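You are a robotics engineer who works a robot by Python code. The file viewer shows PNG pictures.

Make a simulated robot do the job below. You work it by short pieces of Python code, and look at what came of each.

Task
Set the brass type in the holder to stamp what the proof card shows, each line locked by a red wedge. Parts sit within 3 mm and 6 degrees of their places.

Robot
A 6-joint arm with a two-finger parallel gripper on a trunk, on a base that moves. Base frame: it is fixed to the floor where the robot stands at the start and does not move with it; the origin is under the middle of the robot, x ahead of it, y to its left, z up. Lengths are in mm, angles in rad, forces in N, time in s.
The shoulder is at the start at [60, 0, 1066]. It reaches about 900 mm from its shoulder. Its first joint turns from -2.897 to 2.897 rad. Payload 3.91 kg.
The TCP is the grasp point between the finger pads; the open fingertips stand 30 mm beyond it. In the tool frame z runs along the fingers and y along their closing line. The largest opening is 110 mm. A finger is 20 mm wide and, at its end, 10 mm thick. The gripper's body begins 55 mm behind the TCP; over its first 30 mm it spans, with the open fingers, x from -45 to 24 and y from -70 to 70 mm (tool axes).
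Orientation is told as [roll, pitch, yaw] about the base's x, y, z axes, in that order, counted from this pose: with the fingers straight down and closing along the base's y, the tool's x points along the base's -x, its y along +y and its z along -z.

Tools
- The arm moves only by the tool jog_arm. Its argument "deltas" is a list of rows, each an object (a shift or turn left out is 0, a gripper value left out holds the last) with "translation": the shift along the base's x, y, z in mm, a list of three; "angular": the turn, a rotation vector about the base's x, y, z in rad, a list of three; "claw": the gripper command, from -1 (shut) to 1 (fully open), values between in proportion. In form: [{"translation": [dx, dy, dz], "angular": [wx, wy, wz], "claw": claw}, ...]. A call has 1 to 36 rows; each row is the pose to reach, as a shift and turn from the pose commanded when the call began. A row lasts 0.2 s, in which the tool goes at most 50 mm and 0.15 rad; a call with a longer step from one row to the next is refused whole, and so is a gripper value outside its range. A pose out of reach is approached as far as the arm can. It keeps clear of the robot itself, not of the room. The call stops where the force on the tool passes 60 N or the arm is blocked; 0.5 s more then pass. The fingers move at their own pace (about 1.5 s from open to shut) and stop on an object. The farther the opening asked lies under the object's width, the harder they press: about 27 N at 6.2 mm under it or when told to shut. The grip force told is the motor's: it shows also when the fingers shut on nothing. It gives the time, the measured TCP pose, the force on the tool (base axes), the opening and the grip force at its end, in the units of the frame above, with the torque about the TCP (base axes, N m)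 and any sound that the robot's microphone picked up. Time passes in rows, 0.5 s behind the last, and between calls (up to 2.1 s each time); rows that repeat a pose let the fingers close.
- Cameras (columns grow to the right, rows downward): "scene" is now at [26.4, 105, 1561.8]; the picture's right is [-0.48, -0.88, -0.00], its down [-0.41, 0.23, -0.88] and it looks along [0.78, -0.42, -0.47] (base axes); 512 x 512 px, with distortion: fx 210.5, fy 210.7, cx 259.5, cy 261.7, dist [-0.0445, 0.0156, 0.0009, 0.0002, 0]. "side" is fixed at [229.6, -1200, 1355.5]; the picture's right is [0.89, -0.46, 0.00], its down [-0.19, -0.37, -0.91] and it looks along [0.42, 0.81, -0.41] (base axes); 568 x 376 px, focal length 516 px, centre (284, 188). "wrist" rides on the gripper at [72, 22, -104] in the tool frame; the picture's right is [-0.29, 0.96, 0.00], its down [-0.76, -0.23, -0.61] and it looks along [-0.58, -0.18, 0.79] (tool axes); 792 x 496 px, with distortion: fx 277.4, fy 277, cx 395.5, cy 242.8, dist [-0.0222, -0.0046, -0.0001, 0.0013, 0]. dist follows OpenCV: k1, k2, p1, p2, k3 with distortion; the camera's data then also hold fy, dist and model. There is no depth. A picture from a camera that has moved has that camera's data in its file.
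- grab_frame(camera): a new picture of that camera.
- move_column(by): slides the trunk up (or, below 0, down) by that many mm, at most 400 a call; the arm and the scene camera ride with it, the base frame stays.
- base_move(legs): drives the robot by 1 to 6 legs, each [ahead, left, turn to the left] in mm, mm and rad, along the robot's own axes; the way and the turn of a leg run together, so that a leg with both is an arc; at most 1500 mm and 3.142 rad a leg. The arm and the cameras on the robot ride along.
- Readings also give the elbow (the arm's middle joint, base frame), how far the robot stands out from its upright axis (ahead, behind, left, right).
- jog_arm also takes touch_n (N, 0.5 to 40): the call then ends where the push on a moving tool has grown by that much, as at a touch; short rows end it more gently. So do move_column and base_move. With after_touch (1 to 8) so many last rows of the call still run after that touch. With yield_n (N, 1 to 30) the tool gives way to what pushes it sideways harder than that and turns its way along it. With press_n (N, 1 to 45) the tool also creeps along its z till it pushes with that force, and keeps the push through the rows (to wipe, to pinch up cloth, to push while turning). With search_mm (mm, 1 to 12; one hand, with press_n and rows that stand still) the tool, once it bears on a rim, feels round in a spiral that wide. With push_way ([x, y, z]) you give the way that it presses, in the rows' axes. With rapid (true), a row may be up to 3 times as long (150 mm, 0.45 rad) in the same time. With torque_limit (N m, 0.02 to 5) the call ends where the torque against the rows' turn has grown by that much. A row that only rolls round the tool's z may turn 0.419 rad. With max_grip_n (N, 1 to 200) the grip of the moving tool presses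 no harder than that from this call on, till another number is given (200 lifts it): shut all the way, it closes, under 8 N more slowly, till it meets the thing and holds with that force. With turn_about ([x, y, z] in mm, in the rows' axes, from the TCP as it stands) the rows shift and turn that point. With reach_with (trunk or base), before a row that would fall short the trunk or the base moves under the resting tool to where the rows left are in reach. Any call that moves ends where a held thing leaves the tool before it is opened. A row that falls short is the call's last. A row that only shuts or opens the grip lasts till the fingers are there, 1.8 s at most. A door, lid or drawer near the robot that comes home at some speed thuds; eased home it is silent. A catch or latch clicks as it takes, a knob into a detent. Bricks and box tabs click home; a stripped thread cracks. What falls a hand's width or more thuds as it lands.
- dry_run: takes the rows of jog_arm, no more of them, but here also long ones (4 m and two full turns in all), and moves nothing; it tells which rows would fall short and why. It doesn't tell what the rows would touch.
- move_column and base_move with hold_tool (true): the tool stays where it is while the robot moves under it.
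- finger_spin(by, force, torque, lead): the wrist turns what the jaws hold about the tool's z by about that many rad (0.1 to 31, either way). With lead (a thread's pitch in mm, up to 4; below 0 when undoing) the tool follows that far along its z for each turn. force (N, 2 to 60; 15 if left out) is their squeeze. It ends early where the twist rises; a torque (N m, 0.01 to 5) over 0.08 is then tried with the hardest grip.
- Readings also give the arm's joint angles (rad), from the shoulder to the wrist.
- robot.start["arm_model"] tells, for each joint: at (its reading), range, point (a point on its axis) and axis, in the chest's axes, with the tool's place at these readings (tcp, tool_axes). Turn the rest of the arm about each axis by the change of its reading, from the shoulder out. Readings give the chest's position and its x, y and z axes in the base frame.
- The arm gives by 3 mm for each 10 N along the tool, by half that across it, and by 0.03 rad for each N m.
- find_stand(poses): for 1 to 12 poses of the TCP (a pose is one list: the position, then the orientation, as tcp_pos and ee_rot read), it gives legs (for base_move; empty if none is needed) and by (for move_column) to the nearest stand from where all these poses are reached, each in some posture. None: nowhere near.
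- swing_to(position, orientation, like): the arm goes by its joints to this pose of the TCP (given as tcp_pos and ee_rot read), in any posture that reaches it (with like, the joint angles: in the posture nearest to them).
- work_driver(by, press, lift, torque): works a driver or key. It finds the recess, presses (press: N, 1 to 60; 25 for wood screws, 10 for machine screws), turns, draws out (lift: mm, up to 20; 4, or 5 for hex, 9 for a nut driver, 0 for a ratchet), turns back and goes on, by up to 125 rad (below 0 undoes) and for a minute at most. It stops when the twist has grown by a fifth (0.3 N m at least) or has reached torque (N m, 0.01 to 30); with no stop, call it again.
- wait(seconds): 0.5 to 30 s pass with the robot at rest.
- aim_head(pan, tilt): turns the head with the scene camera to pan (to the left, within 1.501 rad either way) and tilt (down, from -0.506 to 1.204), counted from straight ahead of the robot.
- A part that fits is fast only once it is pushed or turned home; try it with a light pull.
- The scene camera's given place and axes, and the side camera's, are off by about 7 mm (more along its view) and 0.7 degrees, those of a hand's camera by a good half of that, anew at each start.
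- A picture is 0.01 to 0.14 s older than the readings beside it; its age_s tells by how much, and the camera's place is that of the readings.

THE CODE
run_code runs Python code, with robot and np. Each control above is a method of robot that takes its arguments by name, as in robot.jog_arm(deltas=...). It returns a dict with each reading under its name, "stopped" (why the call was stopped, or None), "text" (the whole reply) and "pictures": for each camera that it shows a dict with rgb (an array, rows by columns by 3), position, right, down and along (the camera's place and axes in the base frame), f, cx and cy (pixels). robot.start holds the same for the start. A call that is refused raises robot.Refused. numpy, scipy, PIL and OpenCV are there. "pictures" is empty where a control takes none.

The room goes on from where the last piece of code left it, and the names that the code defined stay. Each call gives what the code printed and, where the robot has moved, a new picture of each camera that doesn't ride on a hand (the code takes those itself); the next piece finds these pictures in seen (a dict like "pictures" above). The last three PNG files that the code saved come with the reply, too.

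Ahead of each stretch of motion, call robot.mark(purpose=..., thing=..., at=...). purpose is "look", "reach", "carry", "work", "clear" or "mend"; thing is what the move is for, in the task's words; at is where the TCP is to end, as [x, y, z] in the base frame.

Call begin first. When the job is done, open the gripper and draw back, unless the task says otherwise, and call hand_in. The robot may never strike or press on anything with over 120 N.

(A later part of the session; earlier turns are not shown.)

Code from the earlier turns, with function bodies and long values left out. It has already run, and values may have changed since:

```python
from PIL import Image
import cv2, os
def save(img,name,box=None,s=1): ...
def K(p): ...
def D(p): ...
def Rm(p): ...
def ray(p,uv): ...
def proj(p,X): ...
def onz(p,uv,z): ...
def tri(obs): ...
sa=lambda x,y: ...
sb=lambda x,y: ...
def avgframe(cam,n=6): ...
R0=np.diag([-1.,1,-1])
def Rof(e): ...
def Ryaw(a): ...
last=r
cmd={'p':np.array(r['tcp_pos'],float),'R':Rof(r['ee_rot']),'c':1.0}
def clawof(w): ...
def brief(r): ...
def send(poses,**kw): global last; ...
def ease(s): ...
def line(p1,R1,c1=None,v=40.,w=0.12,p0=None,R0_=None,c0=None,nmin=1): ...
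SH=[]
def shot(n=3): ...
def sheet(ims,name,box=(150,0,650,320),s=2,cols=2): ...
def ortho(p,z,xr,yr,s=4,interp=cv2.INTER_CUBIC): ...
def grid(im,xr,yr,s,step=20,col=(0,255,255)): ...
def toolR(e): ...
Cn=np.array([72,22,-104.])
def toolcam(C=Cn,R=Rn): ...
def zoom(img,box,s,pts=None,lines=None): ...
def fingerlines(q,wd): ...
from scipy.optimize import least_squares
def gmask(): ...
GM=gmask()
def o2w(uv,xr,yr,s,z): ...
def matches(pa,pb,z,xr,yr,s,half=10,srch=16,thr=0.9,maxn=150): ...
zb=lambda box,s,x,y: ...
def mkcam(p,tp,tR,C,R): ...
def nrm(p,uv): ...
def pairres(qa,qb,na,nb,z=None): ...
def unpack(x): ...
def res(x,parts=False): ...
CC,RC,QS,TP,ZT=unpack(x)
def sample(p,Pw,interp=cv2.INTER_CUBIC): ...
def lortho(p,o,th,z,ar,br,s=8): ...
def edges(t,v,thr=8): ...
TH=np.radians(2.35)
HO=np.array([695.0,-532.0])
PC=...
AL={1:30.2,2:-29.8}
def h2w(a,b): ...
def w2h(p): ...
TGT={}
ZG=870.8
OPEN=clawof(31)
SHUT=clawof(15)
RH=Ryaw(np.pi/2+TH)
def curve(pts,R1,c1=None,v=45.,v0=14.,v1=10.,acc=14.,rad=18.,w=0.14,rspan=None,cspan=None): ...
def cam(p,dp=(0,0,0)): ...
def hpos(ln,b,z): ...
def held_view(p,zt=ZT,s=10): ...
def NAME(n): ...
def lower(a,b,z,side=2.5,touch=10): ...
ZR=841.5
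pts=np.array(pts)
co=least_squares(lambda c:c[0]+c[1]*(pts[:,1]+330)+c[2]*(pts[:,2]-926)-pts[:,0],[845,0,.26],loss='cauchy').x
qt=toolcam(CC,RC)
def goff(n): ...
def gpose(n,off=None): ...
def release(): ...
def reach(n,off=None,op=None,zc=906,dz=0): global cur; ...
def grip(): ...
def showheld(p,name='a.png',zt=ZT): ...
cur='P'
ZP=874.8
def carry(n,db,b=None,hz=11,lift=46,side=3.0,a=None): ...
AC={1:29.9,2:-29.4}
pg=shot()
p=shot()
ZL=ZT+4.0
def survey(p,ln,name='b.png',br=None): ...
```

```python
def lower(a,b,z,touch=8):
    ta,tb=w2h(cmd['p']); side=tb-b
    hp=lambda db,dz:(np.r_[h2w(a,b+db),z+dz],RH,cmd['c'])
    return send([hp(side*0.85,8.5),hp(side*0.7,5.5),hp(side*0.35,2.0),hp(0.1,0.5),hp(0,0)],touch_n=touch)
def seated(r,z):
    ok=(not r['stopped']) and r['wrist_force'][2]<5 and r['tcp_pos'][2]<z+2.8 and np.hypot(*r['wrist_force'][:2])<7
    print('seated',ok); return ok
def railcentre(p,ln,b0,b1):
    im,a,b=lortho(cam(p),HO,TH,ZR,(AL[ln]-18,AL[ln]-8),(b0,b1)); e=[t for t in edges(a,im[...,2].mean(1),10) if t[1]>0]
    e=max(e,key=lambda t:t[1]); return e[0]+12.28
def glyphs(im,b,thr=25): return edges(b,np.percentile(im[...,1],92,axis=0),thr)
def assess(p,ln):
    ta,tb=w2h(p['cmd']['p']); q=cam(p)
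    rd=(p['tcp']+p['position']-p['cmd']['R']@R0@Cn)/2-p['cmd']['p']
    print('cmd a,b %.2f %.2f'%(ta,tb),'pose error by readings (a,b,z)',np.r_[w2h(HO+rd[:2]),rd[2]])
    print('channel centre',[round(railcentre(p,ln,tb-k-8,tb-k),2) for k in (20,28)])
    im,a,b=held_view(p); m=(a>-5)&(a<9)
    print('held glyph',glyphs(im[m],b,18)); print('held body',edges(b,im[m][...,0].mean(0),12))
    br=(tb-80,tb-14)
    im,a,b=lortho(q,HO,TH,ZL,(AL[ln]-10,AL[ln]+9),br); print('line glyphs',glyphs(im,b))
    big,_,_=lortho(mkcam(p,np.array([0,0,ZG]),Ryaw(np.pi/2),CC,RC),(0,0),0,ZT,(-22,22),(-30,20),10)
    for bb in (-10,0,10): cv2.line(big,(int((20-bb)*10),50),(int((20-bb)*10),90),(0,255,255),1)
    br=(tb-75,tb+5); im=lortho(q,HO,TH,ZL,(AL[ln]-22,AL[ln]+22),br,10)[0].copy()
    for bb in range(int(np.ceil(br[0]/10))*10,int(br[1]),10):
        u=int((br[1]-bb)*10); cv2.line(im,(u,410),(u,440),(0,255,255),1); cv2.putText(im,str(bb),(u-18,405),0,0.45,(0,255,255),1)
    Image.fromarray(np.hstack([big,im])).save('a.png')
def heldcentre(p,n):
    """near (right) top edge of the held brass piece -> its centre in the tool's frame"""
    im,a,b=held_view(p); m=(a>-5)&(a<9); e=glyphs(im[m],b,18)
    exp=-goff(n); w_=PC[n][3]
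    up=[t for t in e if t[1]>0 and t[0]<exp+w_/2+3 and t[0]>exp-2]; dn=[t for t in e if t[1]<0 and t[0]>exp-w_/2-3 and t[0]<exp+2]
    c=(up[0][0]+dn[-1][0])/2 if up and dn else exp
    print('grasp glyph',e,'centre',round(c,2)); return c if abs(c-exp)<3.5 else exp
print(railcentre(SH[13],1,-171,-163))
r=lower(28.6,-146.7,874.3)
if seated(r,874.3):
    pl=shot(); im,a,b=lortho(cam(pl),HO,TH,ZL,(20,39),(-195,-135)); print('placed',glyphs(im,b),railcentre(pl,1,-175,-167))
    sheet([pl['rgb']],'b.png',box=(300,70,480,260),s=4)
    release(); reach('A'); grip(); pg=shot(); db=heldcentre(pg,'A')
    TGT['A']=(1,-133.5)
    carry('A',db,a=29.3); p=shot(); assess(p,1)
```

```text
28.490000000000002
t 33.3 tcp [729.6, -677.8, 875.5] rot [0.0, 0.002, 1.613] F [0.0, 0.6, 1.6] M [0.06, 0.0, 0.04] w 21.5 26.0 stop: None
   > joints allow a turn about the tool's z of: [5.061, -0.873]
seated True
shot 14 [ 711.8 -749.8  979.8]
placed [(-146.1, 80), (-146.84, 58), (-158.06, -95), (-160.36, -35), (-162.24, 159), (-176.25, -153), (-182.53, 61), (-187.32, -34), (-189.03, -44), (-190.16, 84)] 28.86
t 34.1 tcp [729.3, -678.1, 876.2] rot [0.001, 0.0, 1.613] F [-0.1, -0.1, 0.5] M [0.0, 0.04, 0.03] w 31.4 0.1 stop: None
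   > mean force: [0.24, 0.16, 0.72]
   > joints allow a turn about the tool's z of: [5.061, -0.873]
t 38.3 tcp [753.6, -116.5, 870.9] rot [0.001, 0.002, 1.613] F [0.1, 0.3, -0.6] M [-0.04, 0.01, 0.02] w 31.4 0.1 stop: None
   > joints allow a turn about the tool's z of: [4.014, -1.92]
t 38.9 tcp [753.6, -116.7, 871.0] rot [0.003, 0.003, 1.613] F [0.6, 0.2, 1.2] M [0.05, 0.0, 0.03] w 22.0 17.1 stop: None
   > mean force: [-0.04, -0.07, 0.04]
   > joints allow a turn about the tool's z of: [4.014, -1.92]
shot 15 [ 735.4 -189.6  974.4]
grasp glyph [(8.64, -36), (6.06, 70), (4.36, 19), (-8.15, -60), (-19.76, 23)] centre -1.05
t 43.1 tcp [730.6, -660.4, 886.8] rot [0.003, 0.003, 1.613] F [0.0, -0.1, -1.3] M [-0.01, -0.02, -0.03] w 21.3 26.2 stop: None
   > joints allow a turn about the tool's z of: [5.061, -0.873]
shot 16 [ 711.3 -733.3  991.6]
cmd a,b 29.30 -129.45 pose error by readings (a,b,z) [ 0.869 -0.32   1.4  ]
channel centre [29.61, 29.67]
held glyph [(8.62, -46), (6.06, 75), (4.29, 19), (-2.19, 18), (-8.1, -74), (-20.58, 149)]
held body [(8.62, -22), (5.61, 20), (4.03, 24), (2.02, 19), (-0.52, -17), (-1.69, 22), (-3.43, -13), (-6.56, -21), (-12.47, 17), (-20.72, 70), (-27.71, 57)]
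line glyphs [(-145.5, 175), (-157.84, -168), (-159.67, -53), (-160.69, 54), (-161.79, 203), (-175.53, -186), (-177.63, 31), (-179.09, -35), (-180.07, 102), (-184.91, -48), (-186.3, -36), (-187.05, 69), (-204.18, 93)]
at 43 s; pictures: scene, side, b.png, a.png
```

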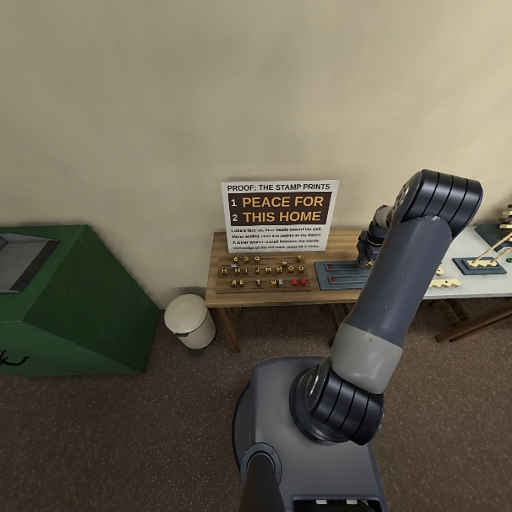

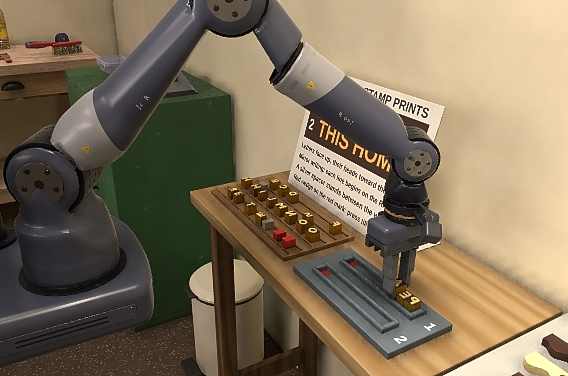

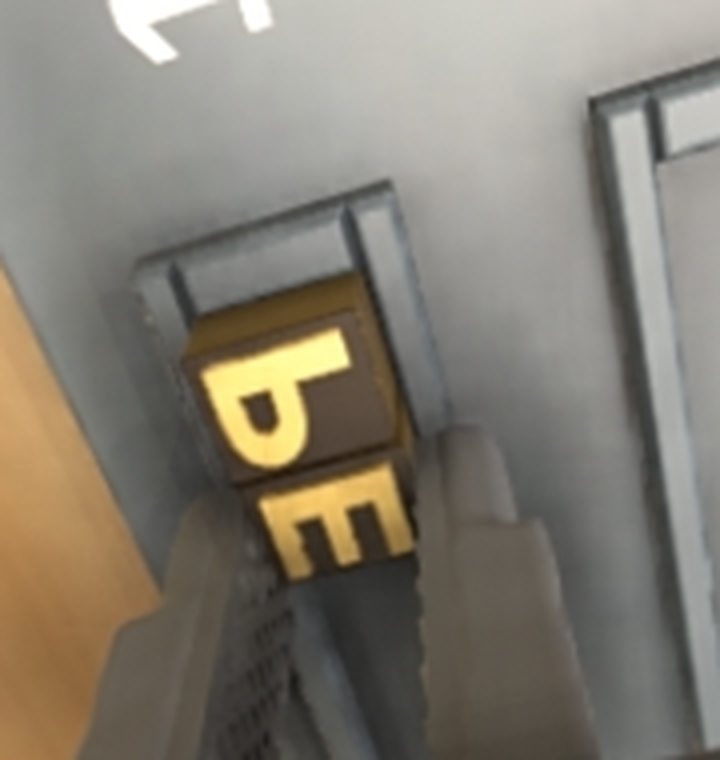

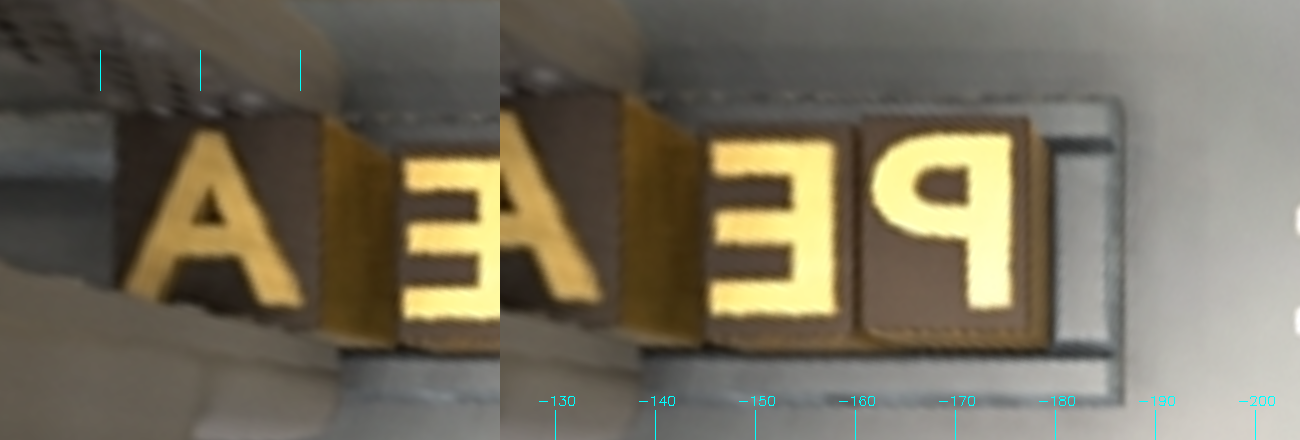

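```python
def heldbody(p,n,verbose=True):
    im,a,b=held_view(p); w_=PC[n][3]; exp=-goff(n)
    m=(a>9.0)&(a<10.2); m2=(a>-4)&(a<9)
    dark=np.percentile(im[m2][...,0],8,axis=0)   # lowest red across the face: the dark top
    e=edges(b,im[m2][...,0].mean(0),9)
    best=None
    for l in e:
        for r_ in e:
            if l[1]<0 and r_[1]>0 and abs(l[0]-r_[0]-w_)<1.0 and abs((l[0]+r_[0])/2-exp)<4:
                sc=abs(l[0]-r_[0]-w_-0.1)
                if best is None or sc<best[0]: best=(sc,l[0],r_[0])
    if verbose: print('held body',best)
    return exp if best is None else (best[1]+best[2])/2+0.4
def step(ln,a,b,nxt,bn,z=874.0,an=None,ln2=None):
    r=lower(a,b,z)
    if not seated(r,z): 
        pl=shot(); sheet([pl['rgb']],'b.png',box=(300,70,480,260),s=4); return
    pl=shot(); im,a_,b_=lortho(cam(pl),HO,TH,ZL,(AL[ln]-10,AL[ln]+9),(b-60,b+15)); print('placed',glyphs(im,b_))
    sheet([pl['rgb']],'b.png',box=(290,30,490,260),s=3)
    release()
    if nxt is None: return
    fetch(nxt,bn,an)
def fetch(nxt,bn,an=None):
    reach(nxt); grip(); pg=shot(); db=heldbody(pg,nxt)
    ln2=TGT[nxt][0]; TGT[nxt]=(ln2,bn)
    carry(nxt,db,a=AC[ln2] if an is None else an); p=shot(); assess(p,ln2); print('held centre',round(heldbody(p,nxt),2))
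AC={1:29.3,2:-30.0}
step(1,29.4,-131.7,'C',-112.4)
```

```text
t 44.3 tcp [729.2, -663.8, 875.5] rot [0.003, 0.003, 1.613] F [1.8, 0.3, 2.6] M [0.03, 0.02, -0.03] w 21.3 26.7 stop: None
   > joints allow a turn about the tool's z of: [5.061, -0.873]
seated True
shot 17 [ 712.7 -734.6  979.5]
placed [(-125.53, 36), (-141.55, -63), (-144.02, -32), (-145.81, 167), (-158.11, -174), (-160.13, -48), (-161.23, 57), (-162.14, 173), (-175.93, -186), (-177.36, -29), (-180.8, 88), (-185.64, -46), (-187.1, -32), (-187.84, 80)]
t 44.9 tcp [729.9, -662.3, 874.1] rot [0.003, 0.002, 1.613] F [0.0, -0.2, -0.7] M [-0.01, 0.0, -0.03] w 30.4 0.0 stop: None
   > mean force: [0.34, 0.15, 0.54]
   > joints allow a turn about the tool's z of: [5.061, -0.873]
t 48.8 tcp [755.7, -203.2, 870.4] rot [-0.003, 0.002, 1.612] F [0.0, 0.1, 0.2] M [0.0, 0.03, -0.01] w 30.4 0.0 stop: None
   > joints allow a turn about the tool's z of: [4.189, -1.745]
t 49.4 tcp [755.6, -203.4, 870.5] rot [-0.003, 0.004, 1.612] F [-0.2, 0.5, 0.2] M [0.03, 0.01, 0.01] w 21.5 18.9 stop: None
   > mean force: [0.42, 0.51, -0.07]
   > joints allow a turn about the tool's z of: [4.189, -1.745]
shot 18 [ 737.9 -276.   974.7]
held body (0.2999999999999986, 8.02, -11.78)
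t 53.4 tcp [727.5, -638.5, 886.1] rot [-0.001, 0.004, 1.612] F [0.3, 0.2, -1.1] M [-0.01, -0.03, 0.0] w 21.5 26.7 stop: None
   > joints allow a turn about the tool's z of: [5.061, -0.873]
shot 19 [ 710.8 -711.4  988.7]
cmd a,b 29.30 -107.92 pose error by readings (a,b,z) [-0.032  0.1   -0.4  ]
channel centre [29.35, 29.31]
held glyph [(7.93, -37), (6.83, 41), (-5.95, 25), (-9.59, -85), (-22.16, 153), (-24.79, 19)]
held body [(7.97, -14), (6.82, 20), (-4.9, 53), (-9.09, -48), (-11.8, 13), (-19.32, 17), (-22.1, 22), (-23.09, 33), (-24.59, 33), (-25.97, 29), (-27.63, -23)]
line glyphs [(-123.85, 120), (-140.54, -127), (-143.19, -58), (-145.36, 180), (-157.68, -187), (-159.34, -59), (-160.34, 60), (-161.77, 205), (-175.45, -206), (-176.93, -63), (-178.12, 109), (-182.94, -59), (-184.33, 40)]
held body (0.25000000000000144, 7.95, -11.8)
held centre -1.53
at 53 s; pictures: scene, side, b.png, a.png
```

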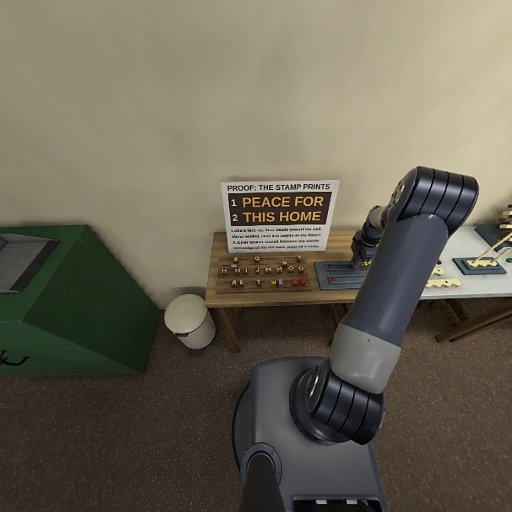

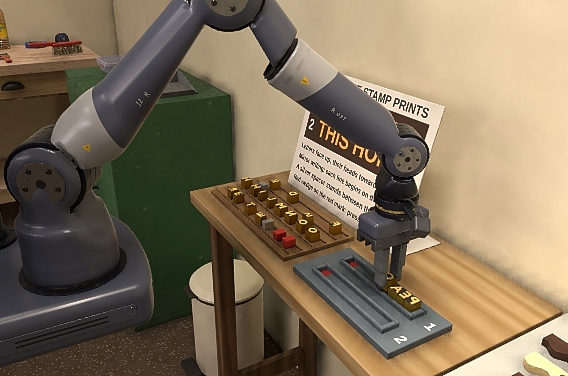

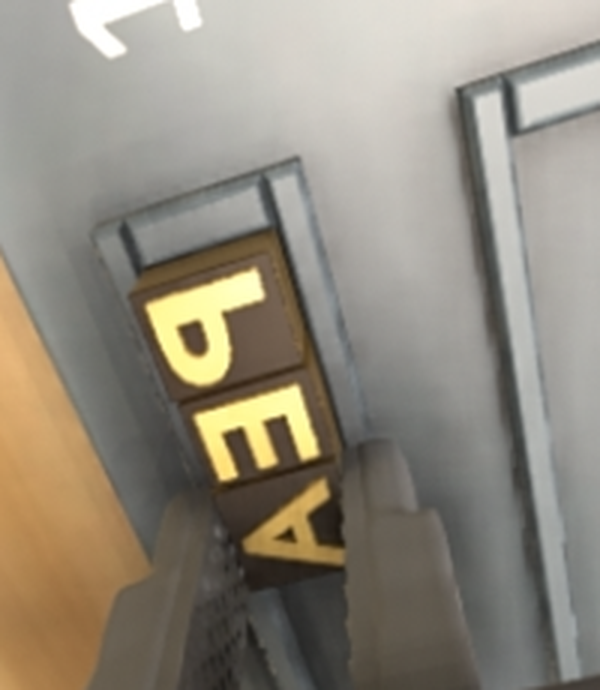

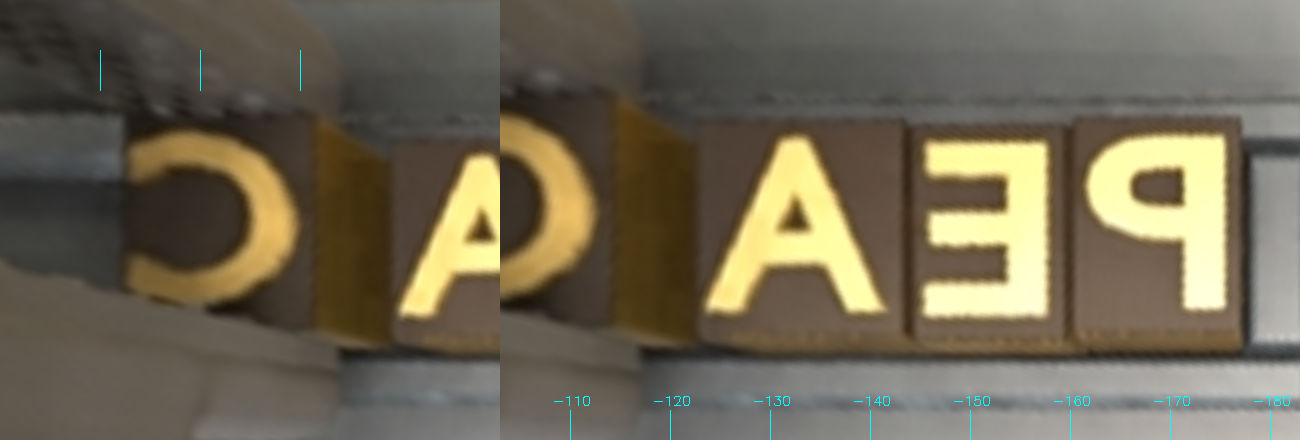

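```python
def gpose(n,off=None):
    x_,y_,th,wd,gy=PC[n]; Rg=Ryaw(np.radians(gy+th)); off=goff(n)+0.5 if off is None else off
    return np.array([x_,y_,ZG])+Rg@np.array([off,0,0]),Rg
step(1,29.35,-112.1,None,None,z=874.6)
if last['grip_width']>28:
    reach('E2'); p=shot(); showheld(p); print(heldbody(p,'E2'))
```

```text
t 54.7 tcp [729.5, -642.9, 875.9] rot [-0.001, 0.004, 1.612] F [-0.6, 0.9, 1.7] M [0.04, -0.03, -0.03] w 21.5 26.5 stop: None
   > joints allow a turn about the tool's z of: [5.061, -0.873]
seated True
shot 20 [ 710.7 -716.1  979.5]
placed [(-105.39, 33), (-121.03, -104), (-124.64, 111), (-141.79, -134), (-144.11, -52), (-145.64, 205), (-157.86, -193), (-159.61, -57), (-160.62, 59), (-161.9, 219)]
t 55.3 tcp [729.2, -643.1, 874.1] rot [-0.001, 0.004, 1.612] F [0.2, 0.5, 0.1] M [0.01, 0.0, 0.01] w 31.7 0.1 stop: None
   > mean force: [0.17, 0.37, 0.72]
   > joints allow a turn about the tool's z of: [5.061, -0.873]
t 61.4 tcp [647.1, -196.6, 871.5] rot [-0.002, -0.003, -1.458] F [0.0, 0.0, 1.0] M [0.01, 0.0, -0.02] w 31.7 0.1 stop: None
   > joints allow a turn about the tool's z of: [1.047, -4.887]
shot 21 [ 660.7 -121.6  976. ]
held edges (8.9, 10.2) [(3.77, -35), (2.29, 47), (0.79, 7), (-0.25, -12), (-0.71, -9), (-1.66, 17), (-3.05, 17), (-4.67, -12), (-5.21, -7), (-6.12, 20), (-7.04, -9), (-7.5, 7), (-7.92, 8), (-9.08, -64), (-9.54, -60), (-11.84, 34), (-15.41, -24), (-16.69, -11), (-21.72, 6), (-23.47, 7), (-25.17, 15), (-27.02, -6)]
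held edges (-3, 8) [(3.44, -54), (2.19, 48), (-5.4, 86), (-9.47, -102), (-11.97, 26), (-19.23, -12), (-23.84, -14), (-25.07, 153)]
held body (0.009999999999999426, 3.44, -11.97)
-3.8650000000000007
at 61 s; pictures: scene, side, b.png, a.png
```

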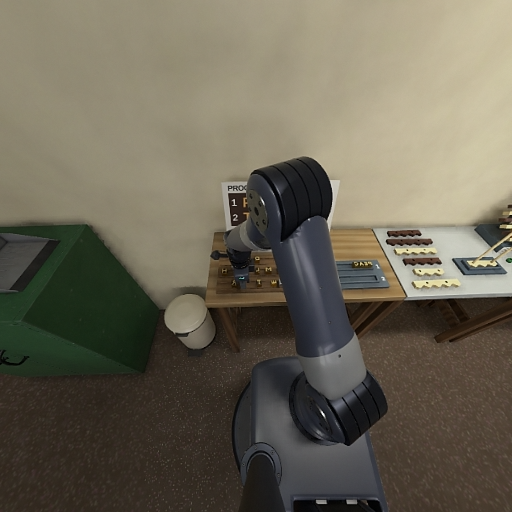

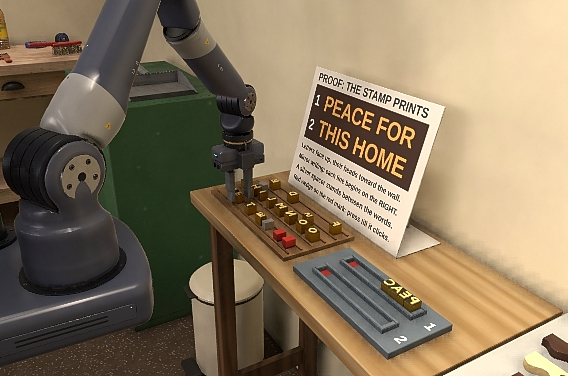

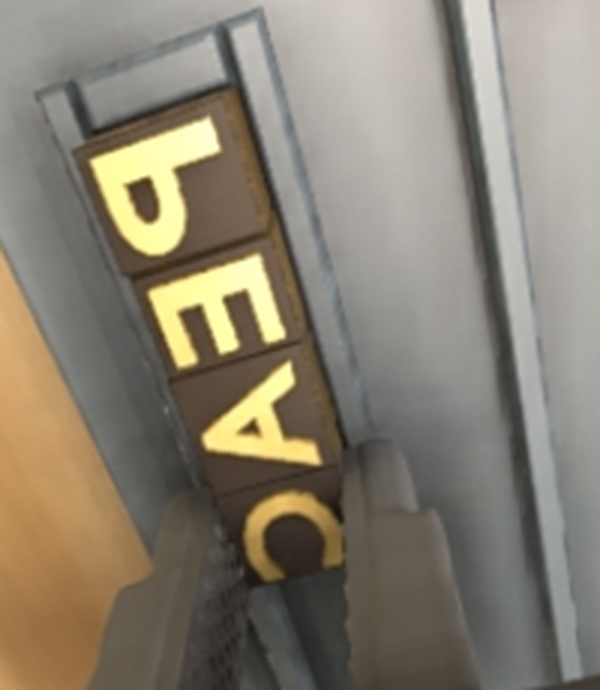

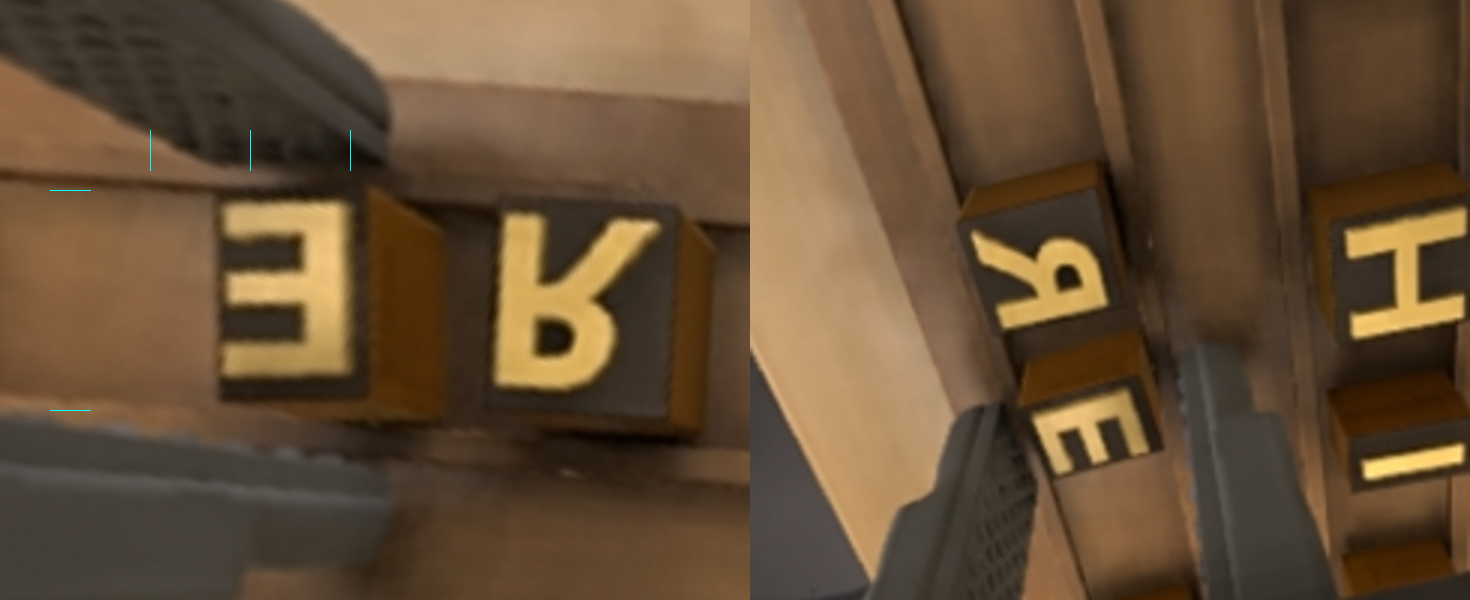

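```python
def gripcarry(n,bn,an=None,db=None):
    grip(); pg=shot(); db=heldbody(pg,n) if db is None else db
    ln2=TGT[n][0]; TGT[n]=(ln2,bn)
    carry(n,db,a=AC[ln2] if an is None else an); p=shot(); assess(p,ln2); print('held centre',round(heldbody(p,n),2)); return p
p=gripcarry('E2',-95.3)
```

```text
t 62.0 tcp [645.6, -197.9, 870.2] rot [-0.002, -0.004, -1.458] F [-0.6, -0.4, 0.5] M [0.02, 0.02, 0.0] w 21.6 19.3 stop: None
   > mean force: [-0.57, -0.01, 0.31]
   > joints allow a turn about the tool's z of: [1.047, -4.887]
shot 22 [ 660.7 -121.2  975.8]
held body (0.04999999999999857, 3.68, -11.77)
t 68.2 tcp [728.6, -620.9, 887.3] rot [0.001, 0.004, 1.608] F [-0.4, 0.1, -0.1] M [0.01, 0.01, 0.0] w 21.5 26.8 stop: None
   > joints allow a turn about the tool's z of: [4.887, -0.873]
shot 23 [ 708.5 -691.8  990.7]
cmd a,b 29.30 -88.65 pose error by readings (a,b,z) [ 0.131 -0.556  1.2  ]
channel centre [29.51, 29.52]
held glyph [(4.03, -26), (2.57, 76), (-9.8, -85), (-20.18, 125)]
held body [(2.76, 41), (-5.08, 72), (-9.77, -90), (-11.88, 19), (-20.15, 47)]
line glyphs [(-104.4, 148), (-120.56, -180), (-124.42, 128), (-141.28, -131), (-143.32, -64), (-144.07, 53), (-145.25, 200), (-157.46, -205), (-158.96, -92), (-159.83, 80), (-161.59, 212)]
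held body (0.57, 4.09, -11.88)
held centre -3.5
at 68 s; pictures: scene, side, a.png
```

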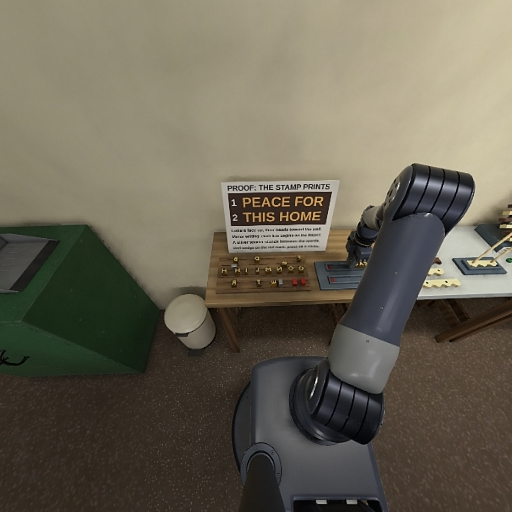

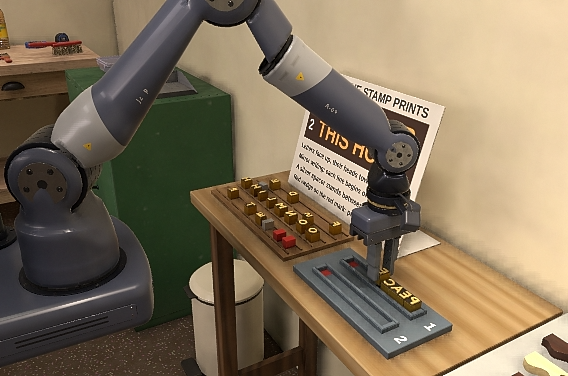

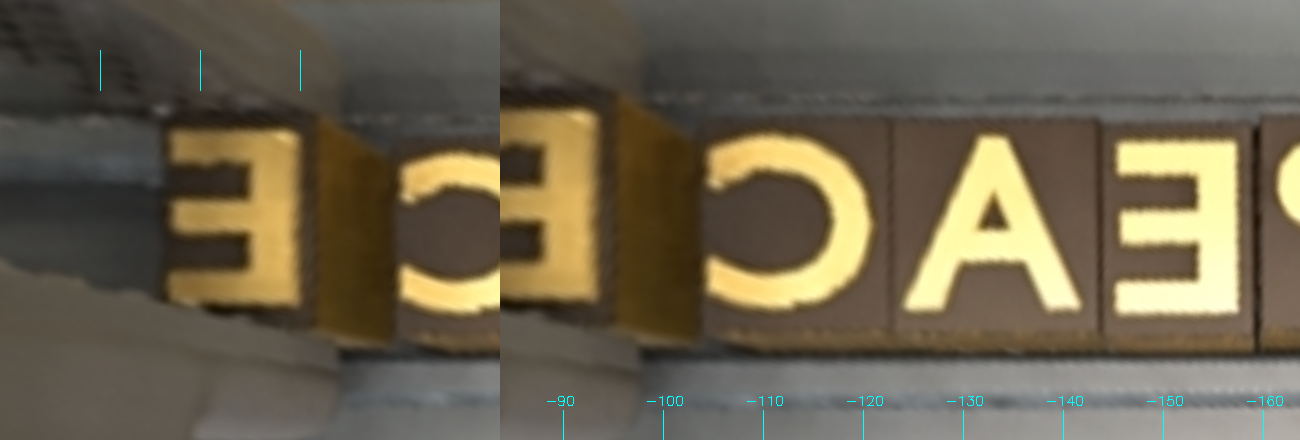

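```python
step(1,29.45,-91.95,None,None,z=874.4)
PC['sp1']=(725.9,-156.3,8.5,12.2,0)
def reach_above(n,off,op,h=14,zc=906):
    global cur; cur=n
    g,Rg=gpose(n,off); robot.mark(purpose='reach',thing=NAME(n),at=g.tolist())
    rows=curve([np.r_[cmd['p'][:2],zc],np.r_[g[:2],zc],g+[0,0,h]],Rg,clawof(op),v=46,v0=12,v1=7,rad=14,rspan=(24,22))
    return send(rows)
def plan_view(p,z,op,name='a.png',half=40):
    """top view in the tool's frame with the fingers' footprints"""
    yaw=np.arctan2(p['cmd']['R'][1,0],p['cmd']['R'][0,0]); s=10
    im=lortho(cam(p),p['cmd']['p'][:2],yaw-np.pi/2,z,(-half,half),(-half-10,half-10),s)[0].copy()
    f=lambda a,b:(int((half-10-b)*s),int((half-a)*s))
    for sg in(1,-1): cv2.rectangle(im,f(sg*op/2,10),f(sg*(op/2+10),-10),(0,255,255),1)
    cv2.drawMarker(im,f(0,0),(0,255,255),cv2.MARKER_CROSS,15,1)
    return im
if last['grip_width']>28:
    reach_above('sp1',5.0,28); p=shot()
    Image.fromarray(np.hstack([plan_view(p,846.5,28),plan_view(p,849.7,28)])).save('a.png')
```

```text
t 69.5 tcp [727.5, -623.0, 874.9] rot [0.001, 0.002, 1.608] F [0.6, 1.2, -0.1] M [0.0, 0.03, 0.02] w 21.5 27.3 stop: None
   > joints allow a turn about the tool's z of: [5.061, -0.873]
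seated True
shot 24 [ 710.8 -694.4  979.4]
placed [(-86.97, -26), (-89.06, 56), (-89.72, 71), (-101.29, -94), (-103.43, -30), (-104.6, 177), (-120.76, -168), (-122.81, -25), (-123.62, 39), (-124.8, 176), (-141.48, -139), (-143.65, -51), (-144.39, 46), (-145.43, 219)]
t 70.0 tcp [727.3, -623.2, 875.2] rot [0.003, 0.002, 1.616] F [0.5, 0.3, 0.4] M [0.01, 0.01, 0.01] w 31.2 0.1 stop: None
   > mean force: [-0.03, 0.14, -0.19]
   > joints allow a turn about the tool's z of: [5.061, -0.873]
t 73.9 tcp [729.1, -155.2, 884.1] rot [0.002, 0.003, 0.149] F [-0.1, -0.1, 0.1] M [0.04, 0.03, -0.04] w 28.8 0.0 stop: None
   > joints allow a turn about the tool's z of: [2.618, -3.316]
shot 25 [ 655.2 -145.   987.3]
at 74 s; pictures: scene, side, b.png, a.png
```

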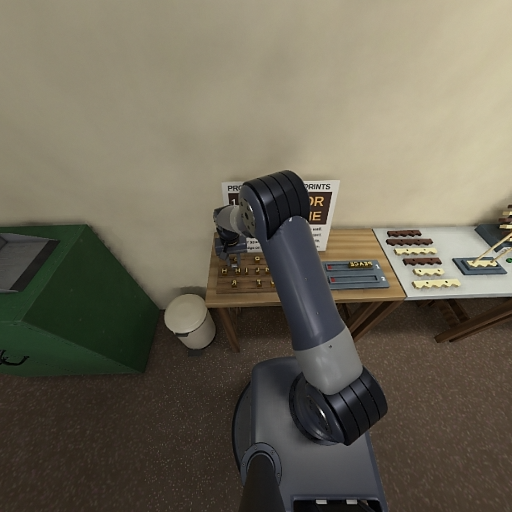

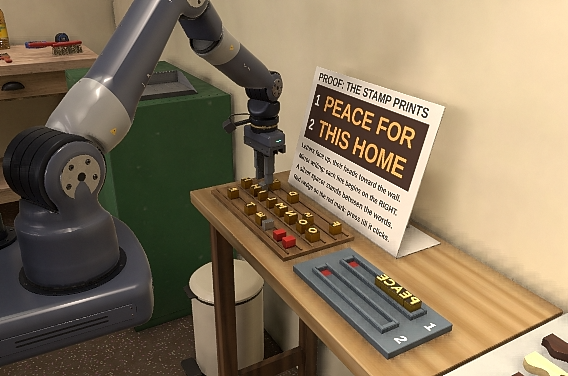

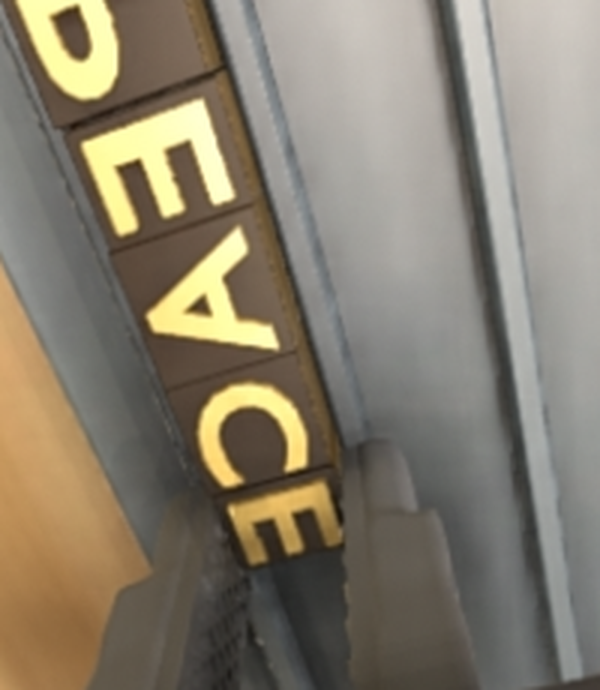

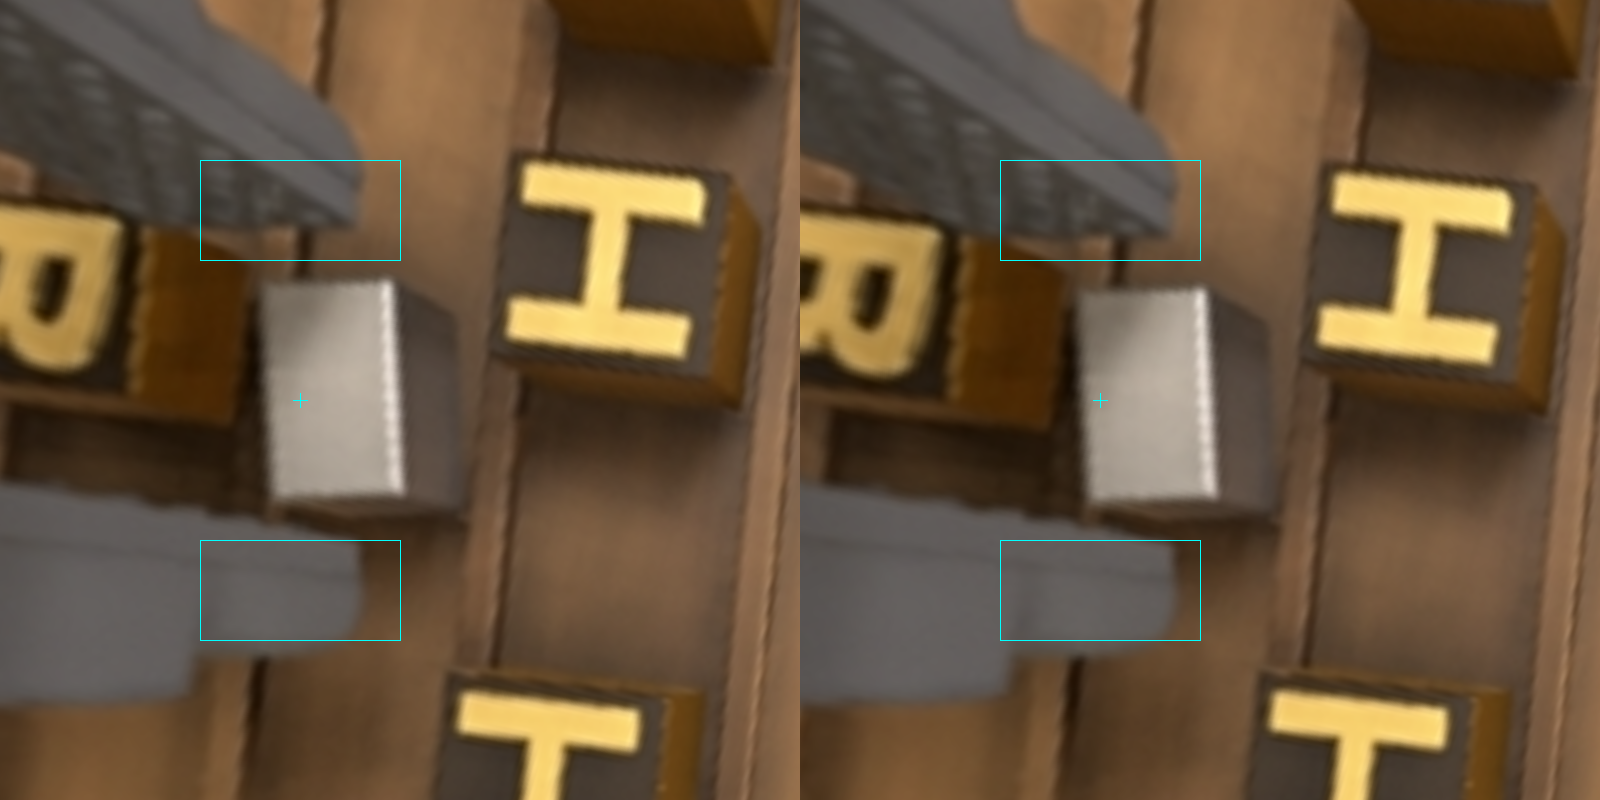

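```python
def descend(da,db,h=14,dyaw=0):
    Rg=Ryaw(np.radians(dyaw))@cmd['R']; g=cmd['p']+cmd['R']@np.array([db,-da,-h])
    return send([(g+[0,0,h*0.72],Rg,cmd['c']),(g+[0,0,h*0.35],Rg,cmd['c']),(g,Rg,cmd['c'])],touch_n=6)
r=descend(1.0,1.9,dyaw=0.8)
if not r['stopped']:
    grip(); pg=shot(); im,a,b=held_view(pg,846.5); print(edges(b,im[(a>-4)&(a<9)][...,2].mean(0),9)); showheld(pg,'b.png',846.5)
```

```text
t 74.9 tcp [732.3, -156.3, 870.2] rot [-0.002, -0.002, 0.164] F [-0.5, 0.1, 0.3] M [-0.04, 0.0, -0.02] w 28.8 0.0 stop: None
   > joints allow a turn about the tool's z of: [2.618, -3.316]
t 75.5 tcp [732.1, -156.4, 870.3] rot [-0.002, 0.0, 0.164] F [0.0, -0.4, -0.4] M [0.01, 0.0, 0.0] w 21.4 16.0 stop: None
   > mean force: [-0.02, 0.06, 0.05]
   > joints allow a turn about the tool's z of: [2.618, -3.316]
shot 26 [ 657.9 -147.3  973.8]
[(16.94, -10), (16.19, -10), (14.7, 26), (13.51, -26), (0.47, 69), (-2.44, 9), (-11.62, 88), (-12.64, -170), (-23.68, 32), (-24.79, -22)]
held edges (8.9, 10.2) [(18.2, -10), (16.53, -67), (14.04, 59), (12.91, -30), (8.56, -7), (1.86, -24), (0.27, 40), (-4.49, 15), (-5.01, 15), (-5.76, 14), (-6.22, 14), (-6.86, 12), (-7.52, 11), (-8.97, 7), (-11.6, 60), (-12.65, -168), (-13.95, 15), (-15.35, 17), (-15.75, 17), (-22.28, -36)]
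held edges (-3, 8) [(18.04, -22), (17.32, -21), (14.75, 56), (13.47, -34), (2.78, -27), (0.46, 71), (-2.41, 10), (-4.44, 6), (-11.62, 84), (-12.64, -172), (-13.88, 10), (-19.31, 18), (-21.52, -14), (-23.63, 59), (-24.86, -20), (-26.16, 7)]
at 76 s; pictures: scene, side, b.png
```

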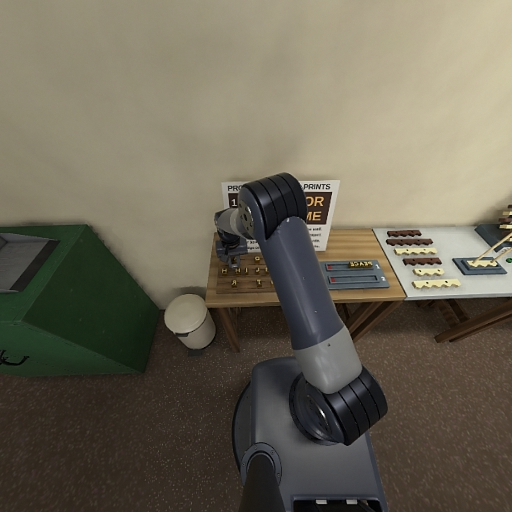

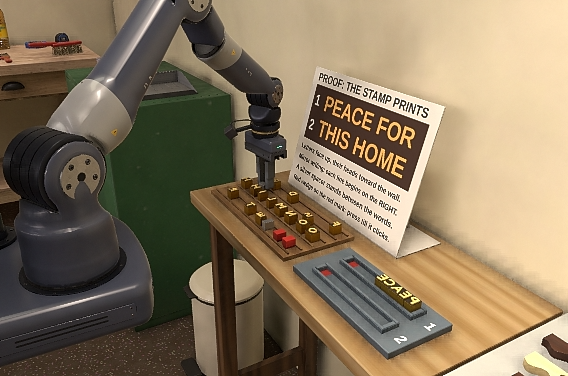

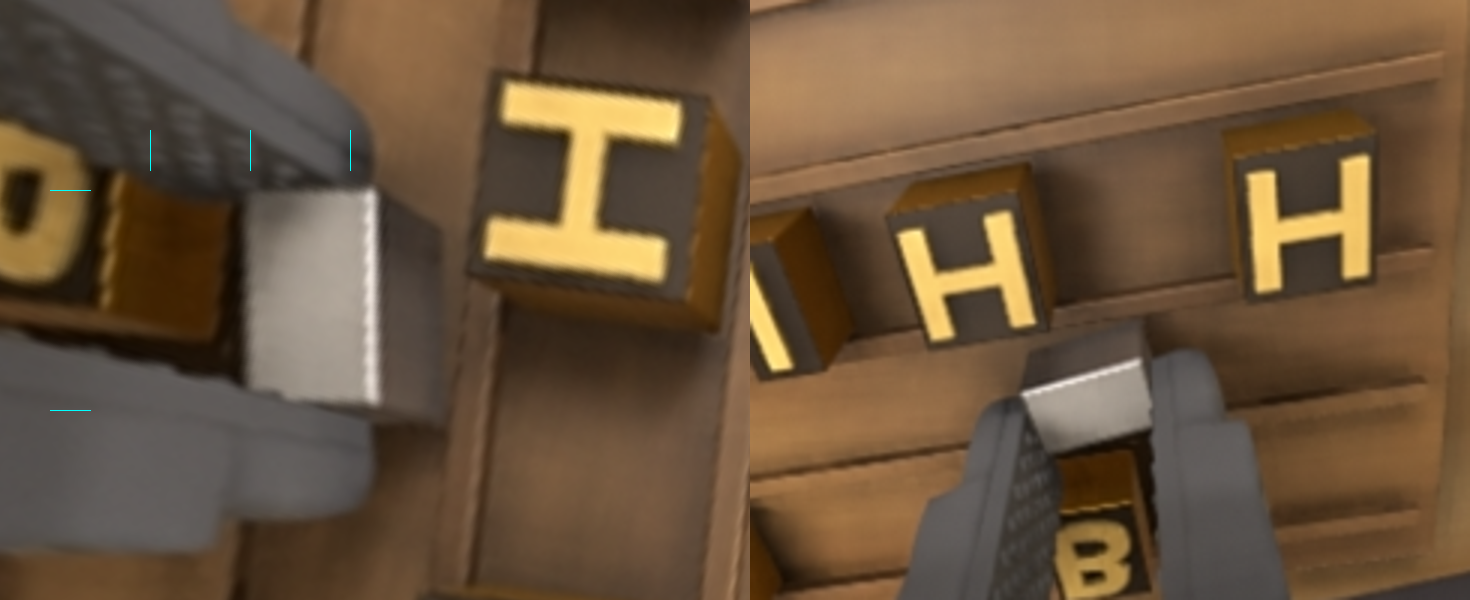

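```python
TGT['sp1']=(1,-80.8); carry('sp1',-6.0); p=shot(); assess(p,1)
im,a,b=held_view(p,846.5); 
for lo,hi in ((5,9),(-8,-4)): print(edges(b,im[(a>lo)&(a<hi)][...,2].mean(0),20))
```

```text
t 79.0 tcp [725.7, -605.5, 886.6] rot [0.0, 0.002, 1.608] F [-0.3, 0.2, -0.2] M [-0.01, 0.0, -0.02] w 21.1 26.5 stop: None
   > joints allow a turn about the tool's z of: [4.887, -0.873]
shot 27 [ 709.  -676.2  991.2]
cmd a,b 29.30 -71.80 pose error by readings (a,b,z) [-0.432 -1.875  1.1  ]
channel centre [29.63, 29.68]
held glyph [(-1.98, 70), (-13.13, 51), (-13.98, -133), (-19.1, -28), (-20.3, 151)]
held body [(-2.0, 70), (-13.1, 24), (-14.02, -111), (-19.02, -14), (-20.43, 71), (-27.59, 70)]
line glyphs [(-87.47, 188), (-99.91, -159), (-101.59, -39), (-103.01, 192), (-119.08, -192), (-120.71, -33), (-121.54, 40), (-123.19, 143), (-139.66, -146), (-141.56, -58), (-142.27, 47), (-143.6, 229)]
[(0.06, 54), (-12.24, -95), (-17.58, -30), (-18.72, 51)]
[(0.26, 48), (-11.28, 31), (-12.3, -115), (-17.37, -22), (-18.43, 76), (-26.36, 80)]
at 79 s; pictures: scene, side, a.png
```

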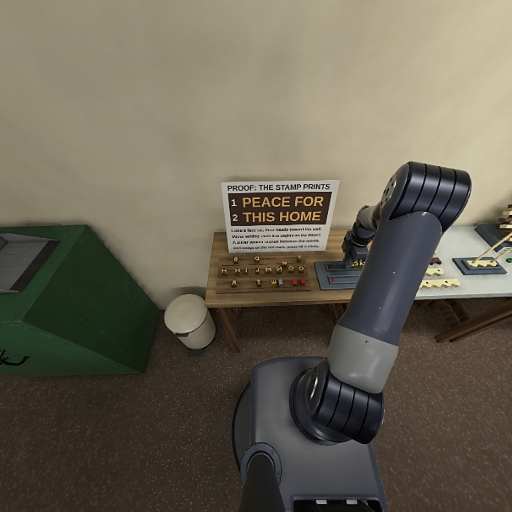

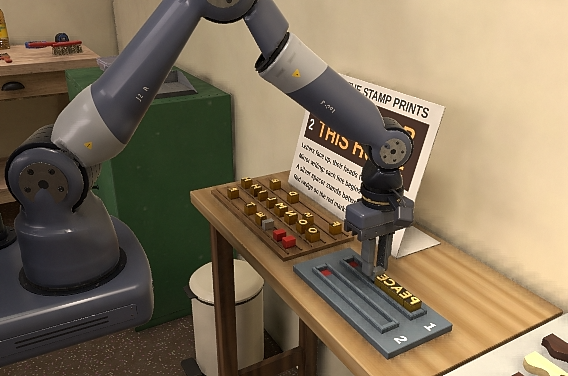

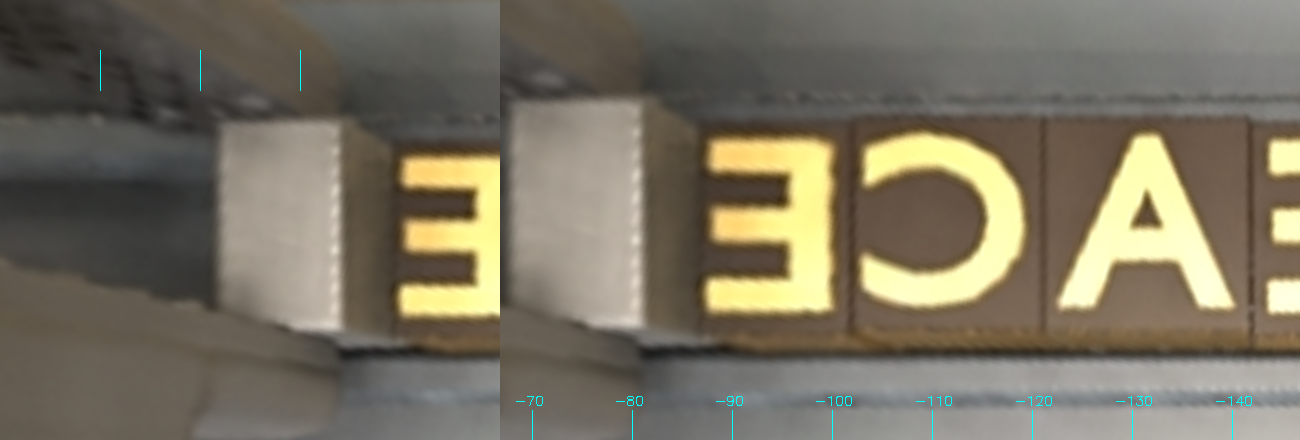

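```python
step(1,29.55,-74.1,'F',-67.6,z=874.2)
```

```text
t 80.9 tcp [728.3, -607.1, 874.9] rot [-0.001, 0.001, 1.607] F [0.4, 0.3, 2.0] M [0.06, -0.03, -0.01] w 21.1 26.2 stop: None
   > joints allow a turn about the tool's z of: [4.887, -0.873]
seated True
shot 28 [ 707.9 -677.7  978.6]
placed [(-76.36, 69), (-87.79, -92), (-88.79, 144), (-100.92, -161), (-104.14, 185), (-120.18, -221), (-121.93, -33), (-122.73, 34), (-124.22, 137)]
t 81.5 tcp [726.4, -606.4, 874.5] rot [0.001, 0.002, 1.616] F [-0.5, 0.9, -0.1] M [-0.04, -0.02, 0.02] w 30.8 0.0 stop: None
   > mean force: [-0.29, 0.17, 0.28]
   > joints allow a turn about the tool's z of: [4.887, -0.873]
t 83.5 tcp [762.8, -412.8, 869.3] rot [0.001, 0.004, 1.616] F [0.3, 0.3, 0.7] M [0.03, 0.0, -0.03] w 30.8 0.2 stop: None
   > joints allow a turn about the tool's z of: [4.538, -1.396]
t 84.1 tcp [764.5, -415.2, 870.9] rot [0.003, 0.002, 1.618] F [0.3, 0.1, 0.5] M [0.0, 0.02, 0.0] w 21.6 17.8 stop: None
   > mean force: [-0.08, -0.13, 0.13]
   > joints allow a turn about the tool's z of: [4.538, -1.396]
shot 29 [ 746.9 -486.9  974.4]
held body None
t 86.2 tcp [725.7, -592.2, 885.4] rot [0.004, 0.002, 1.618] F [-0.1, 0.9, -0.4] M [0.0, 0.01, -0.03] w 21.4 26.6 stop: None
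   > joints allow a turn about the tool's z of: [4.887, -1.047]
shot 30 [ 707.7 -663.8  990. ]
cmd a,b 29.30 -60.40 pose error by readings (a,b,z) [-0.555 -0.409 -0.1  ]
channel centre [30.23, 30.26]
held glyph [(1.61, 81), (-6.61, 28), (-10.56, -102), (-12.65, 20), (-20.05, 117)]
held body [(1.6, 51), (-5.82, 78), (-10.37, -95), (-12.62, 25), (-20.03, 89)]
line glyphs [(-76.11, 121), (-87.95, -162), (-88.89, 192), (-101.23, -181), (-102.81, -36), (-103.62, 36), (-104.47, 193), (-120.57, -217), (-122.14, -39), (-122.89, 45), (-124.49, 141)]
held body None
held centre -4.2
at 86 s; pictures: scene, side, b.png, a.png
```

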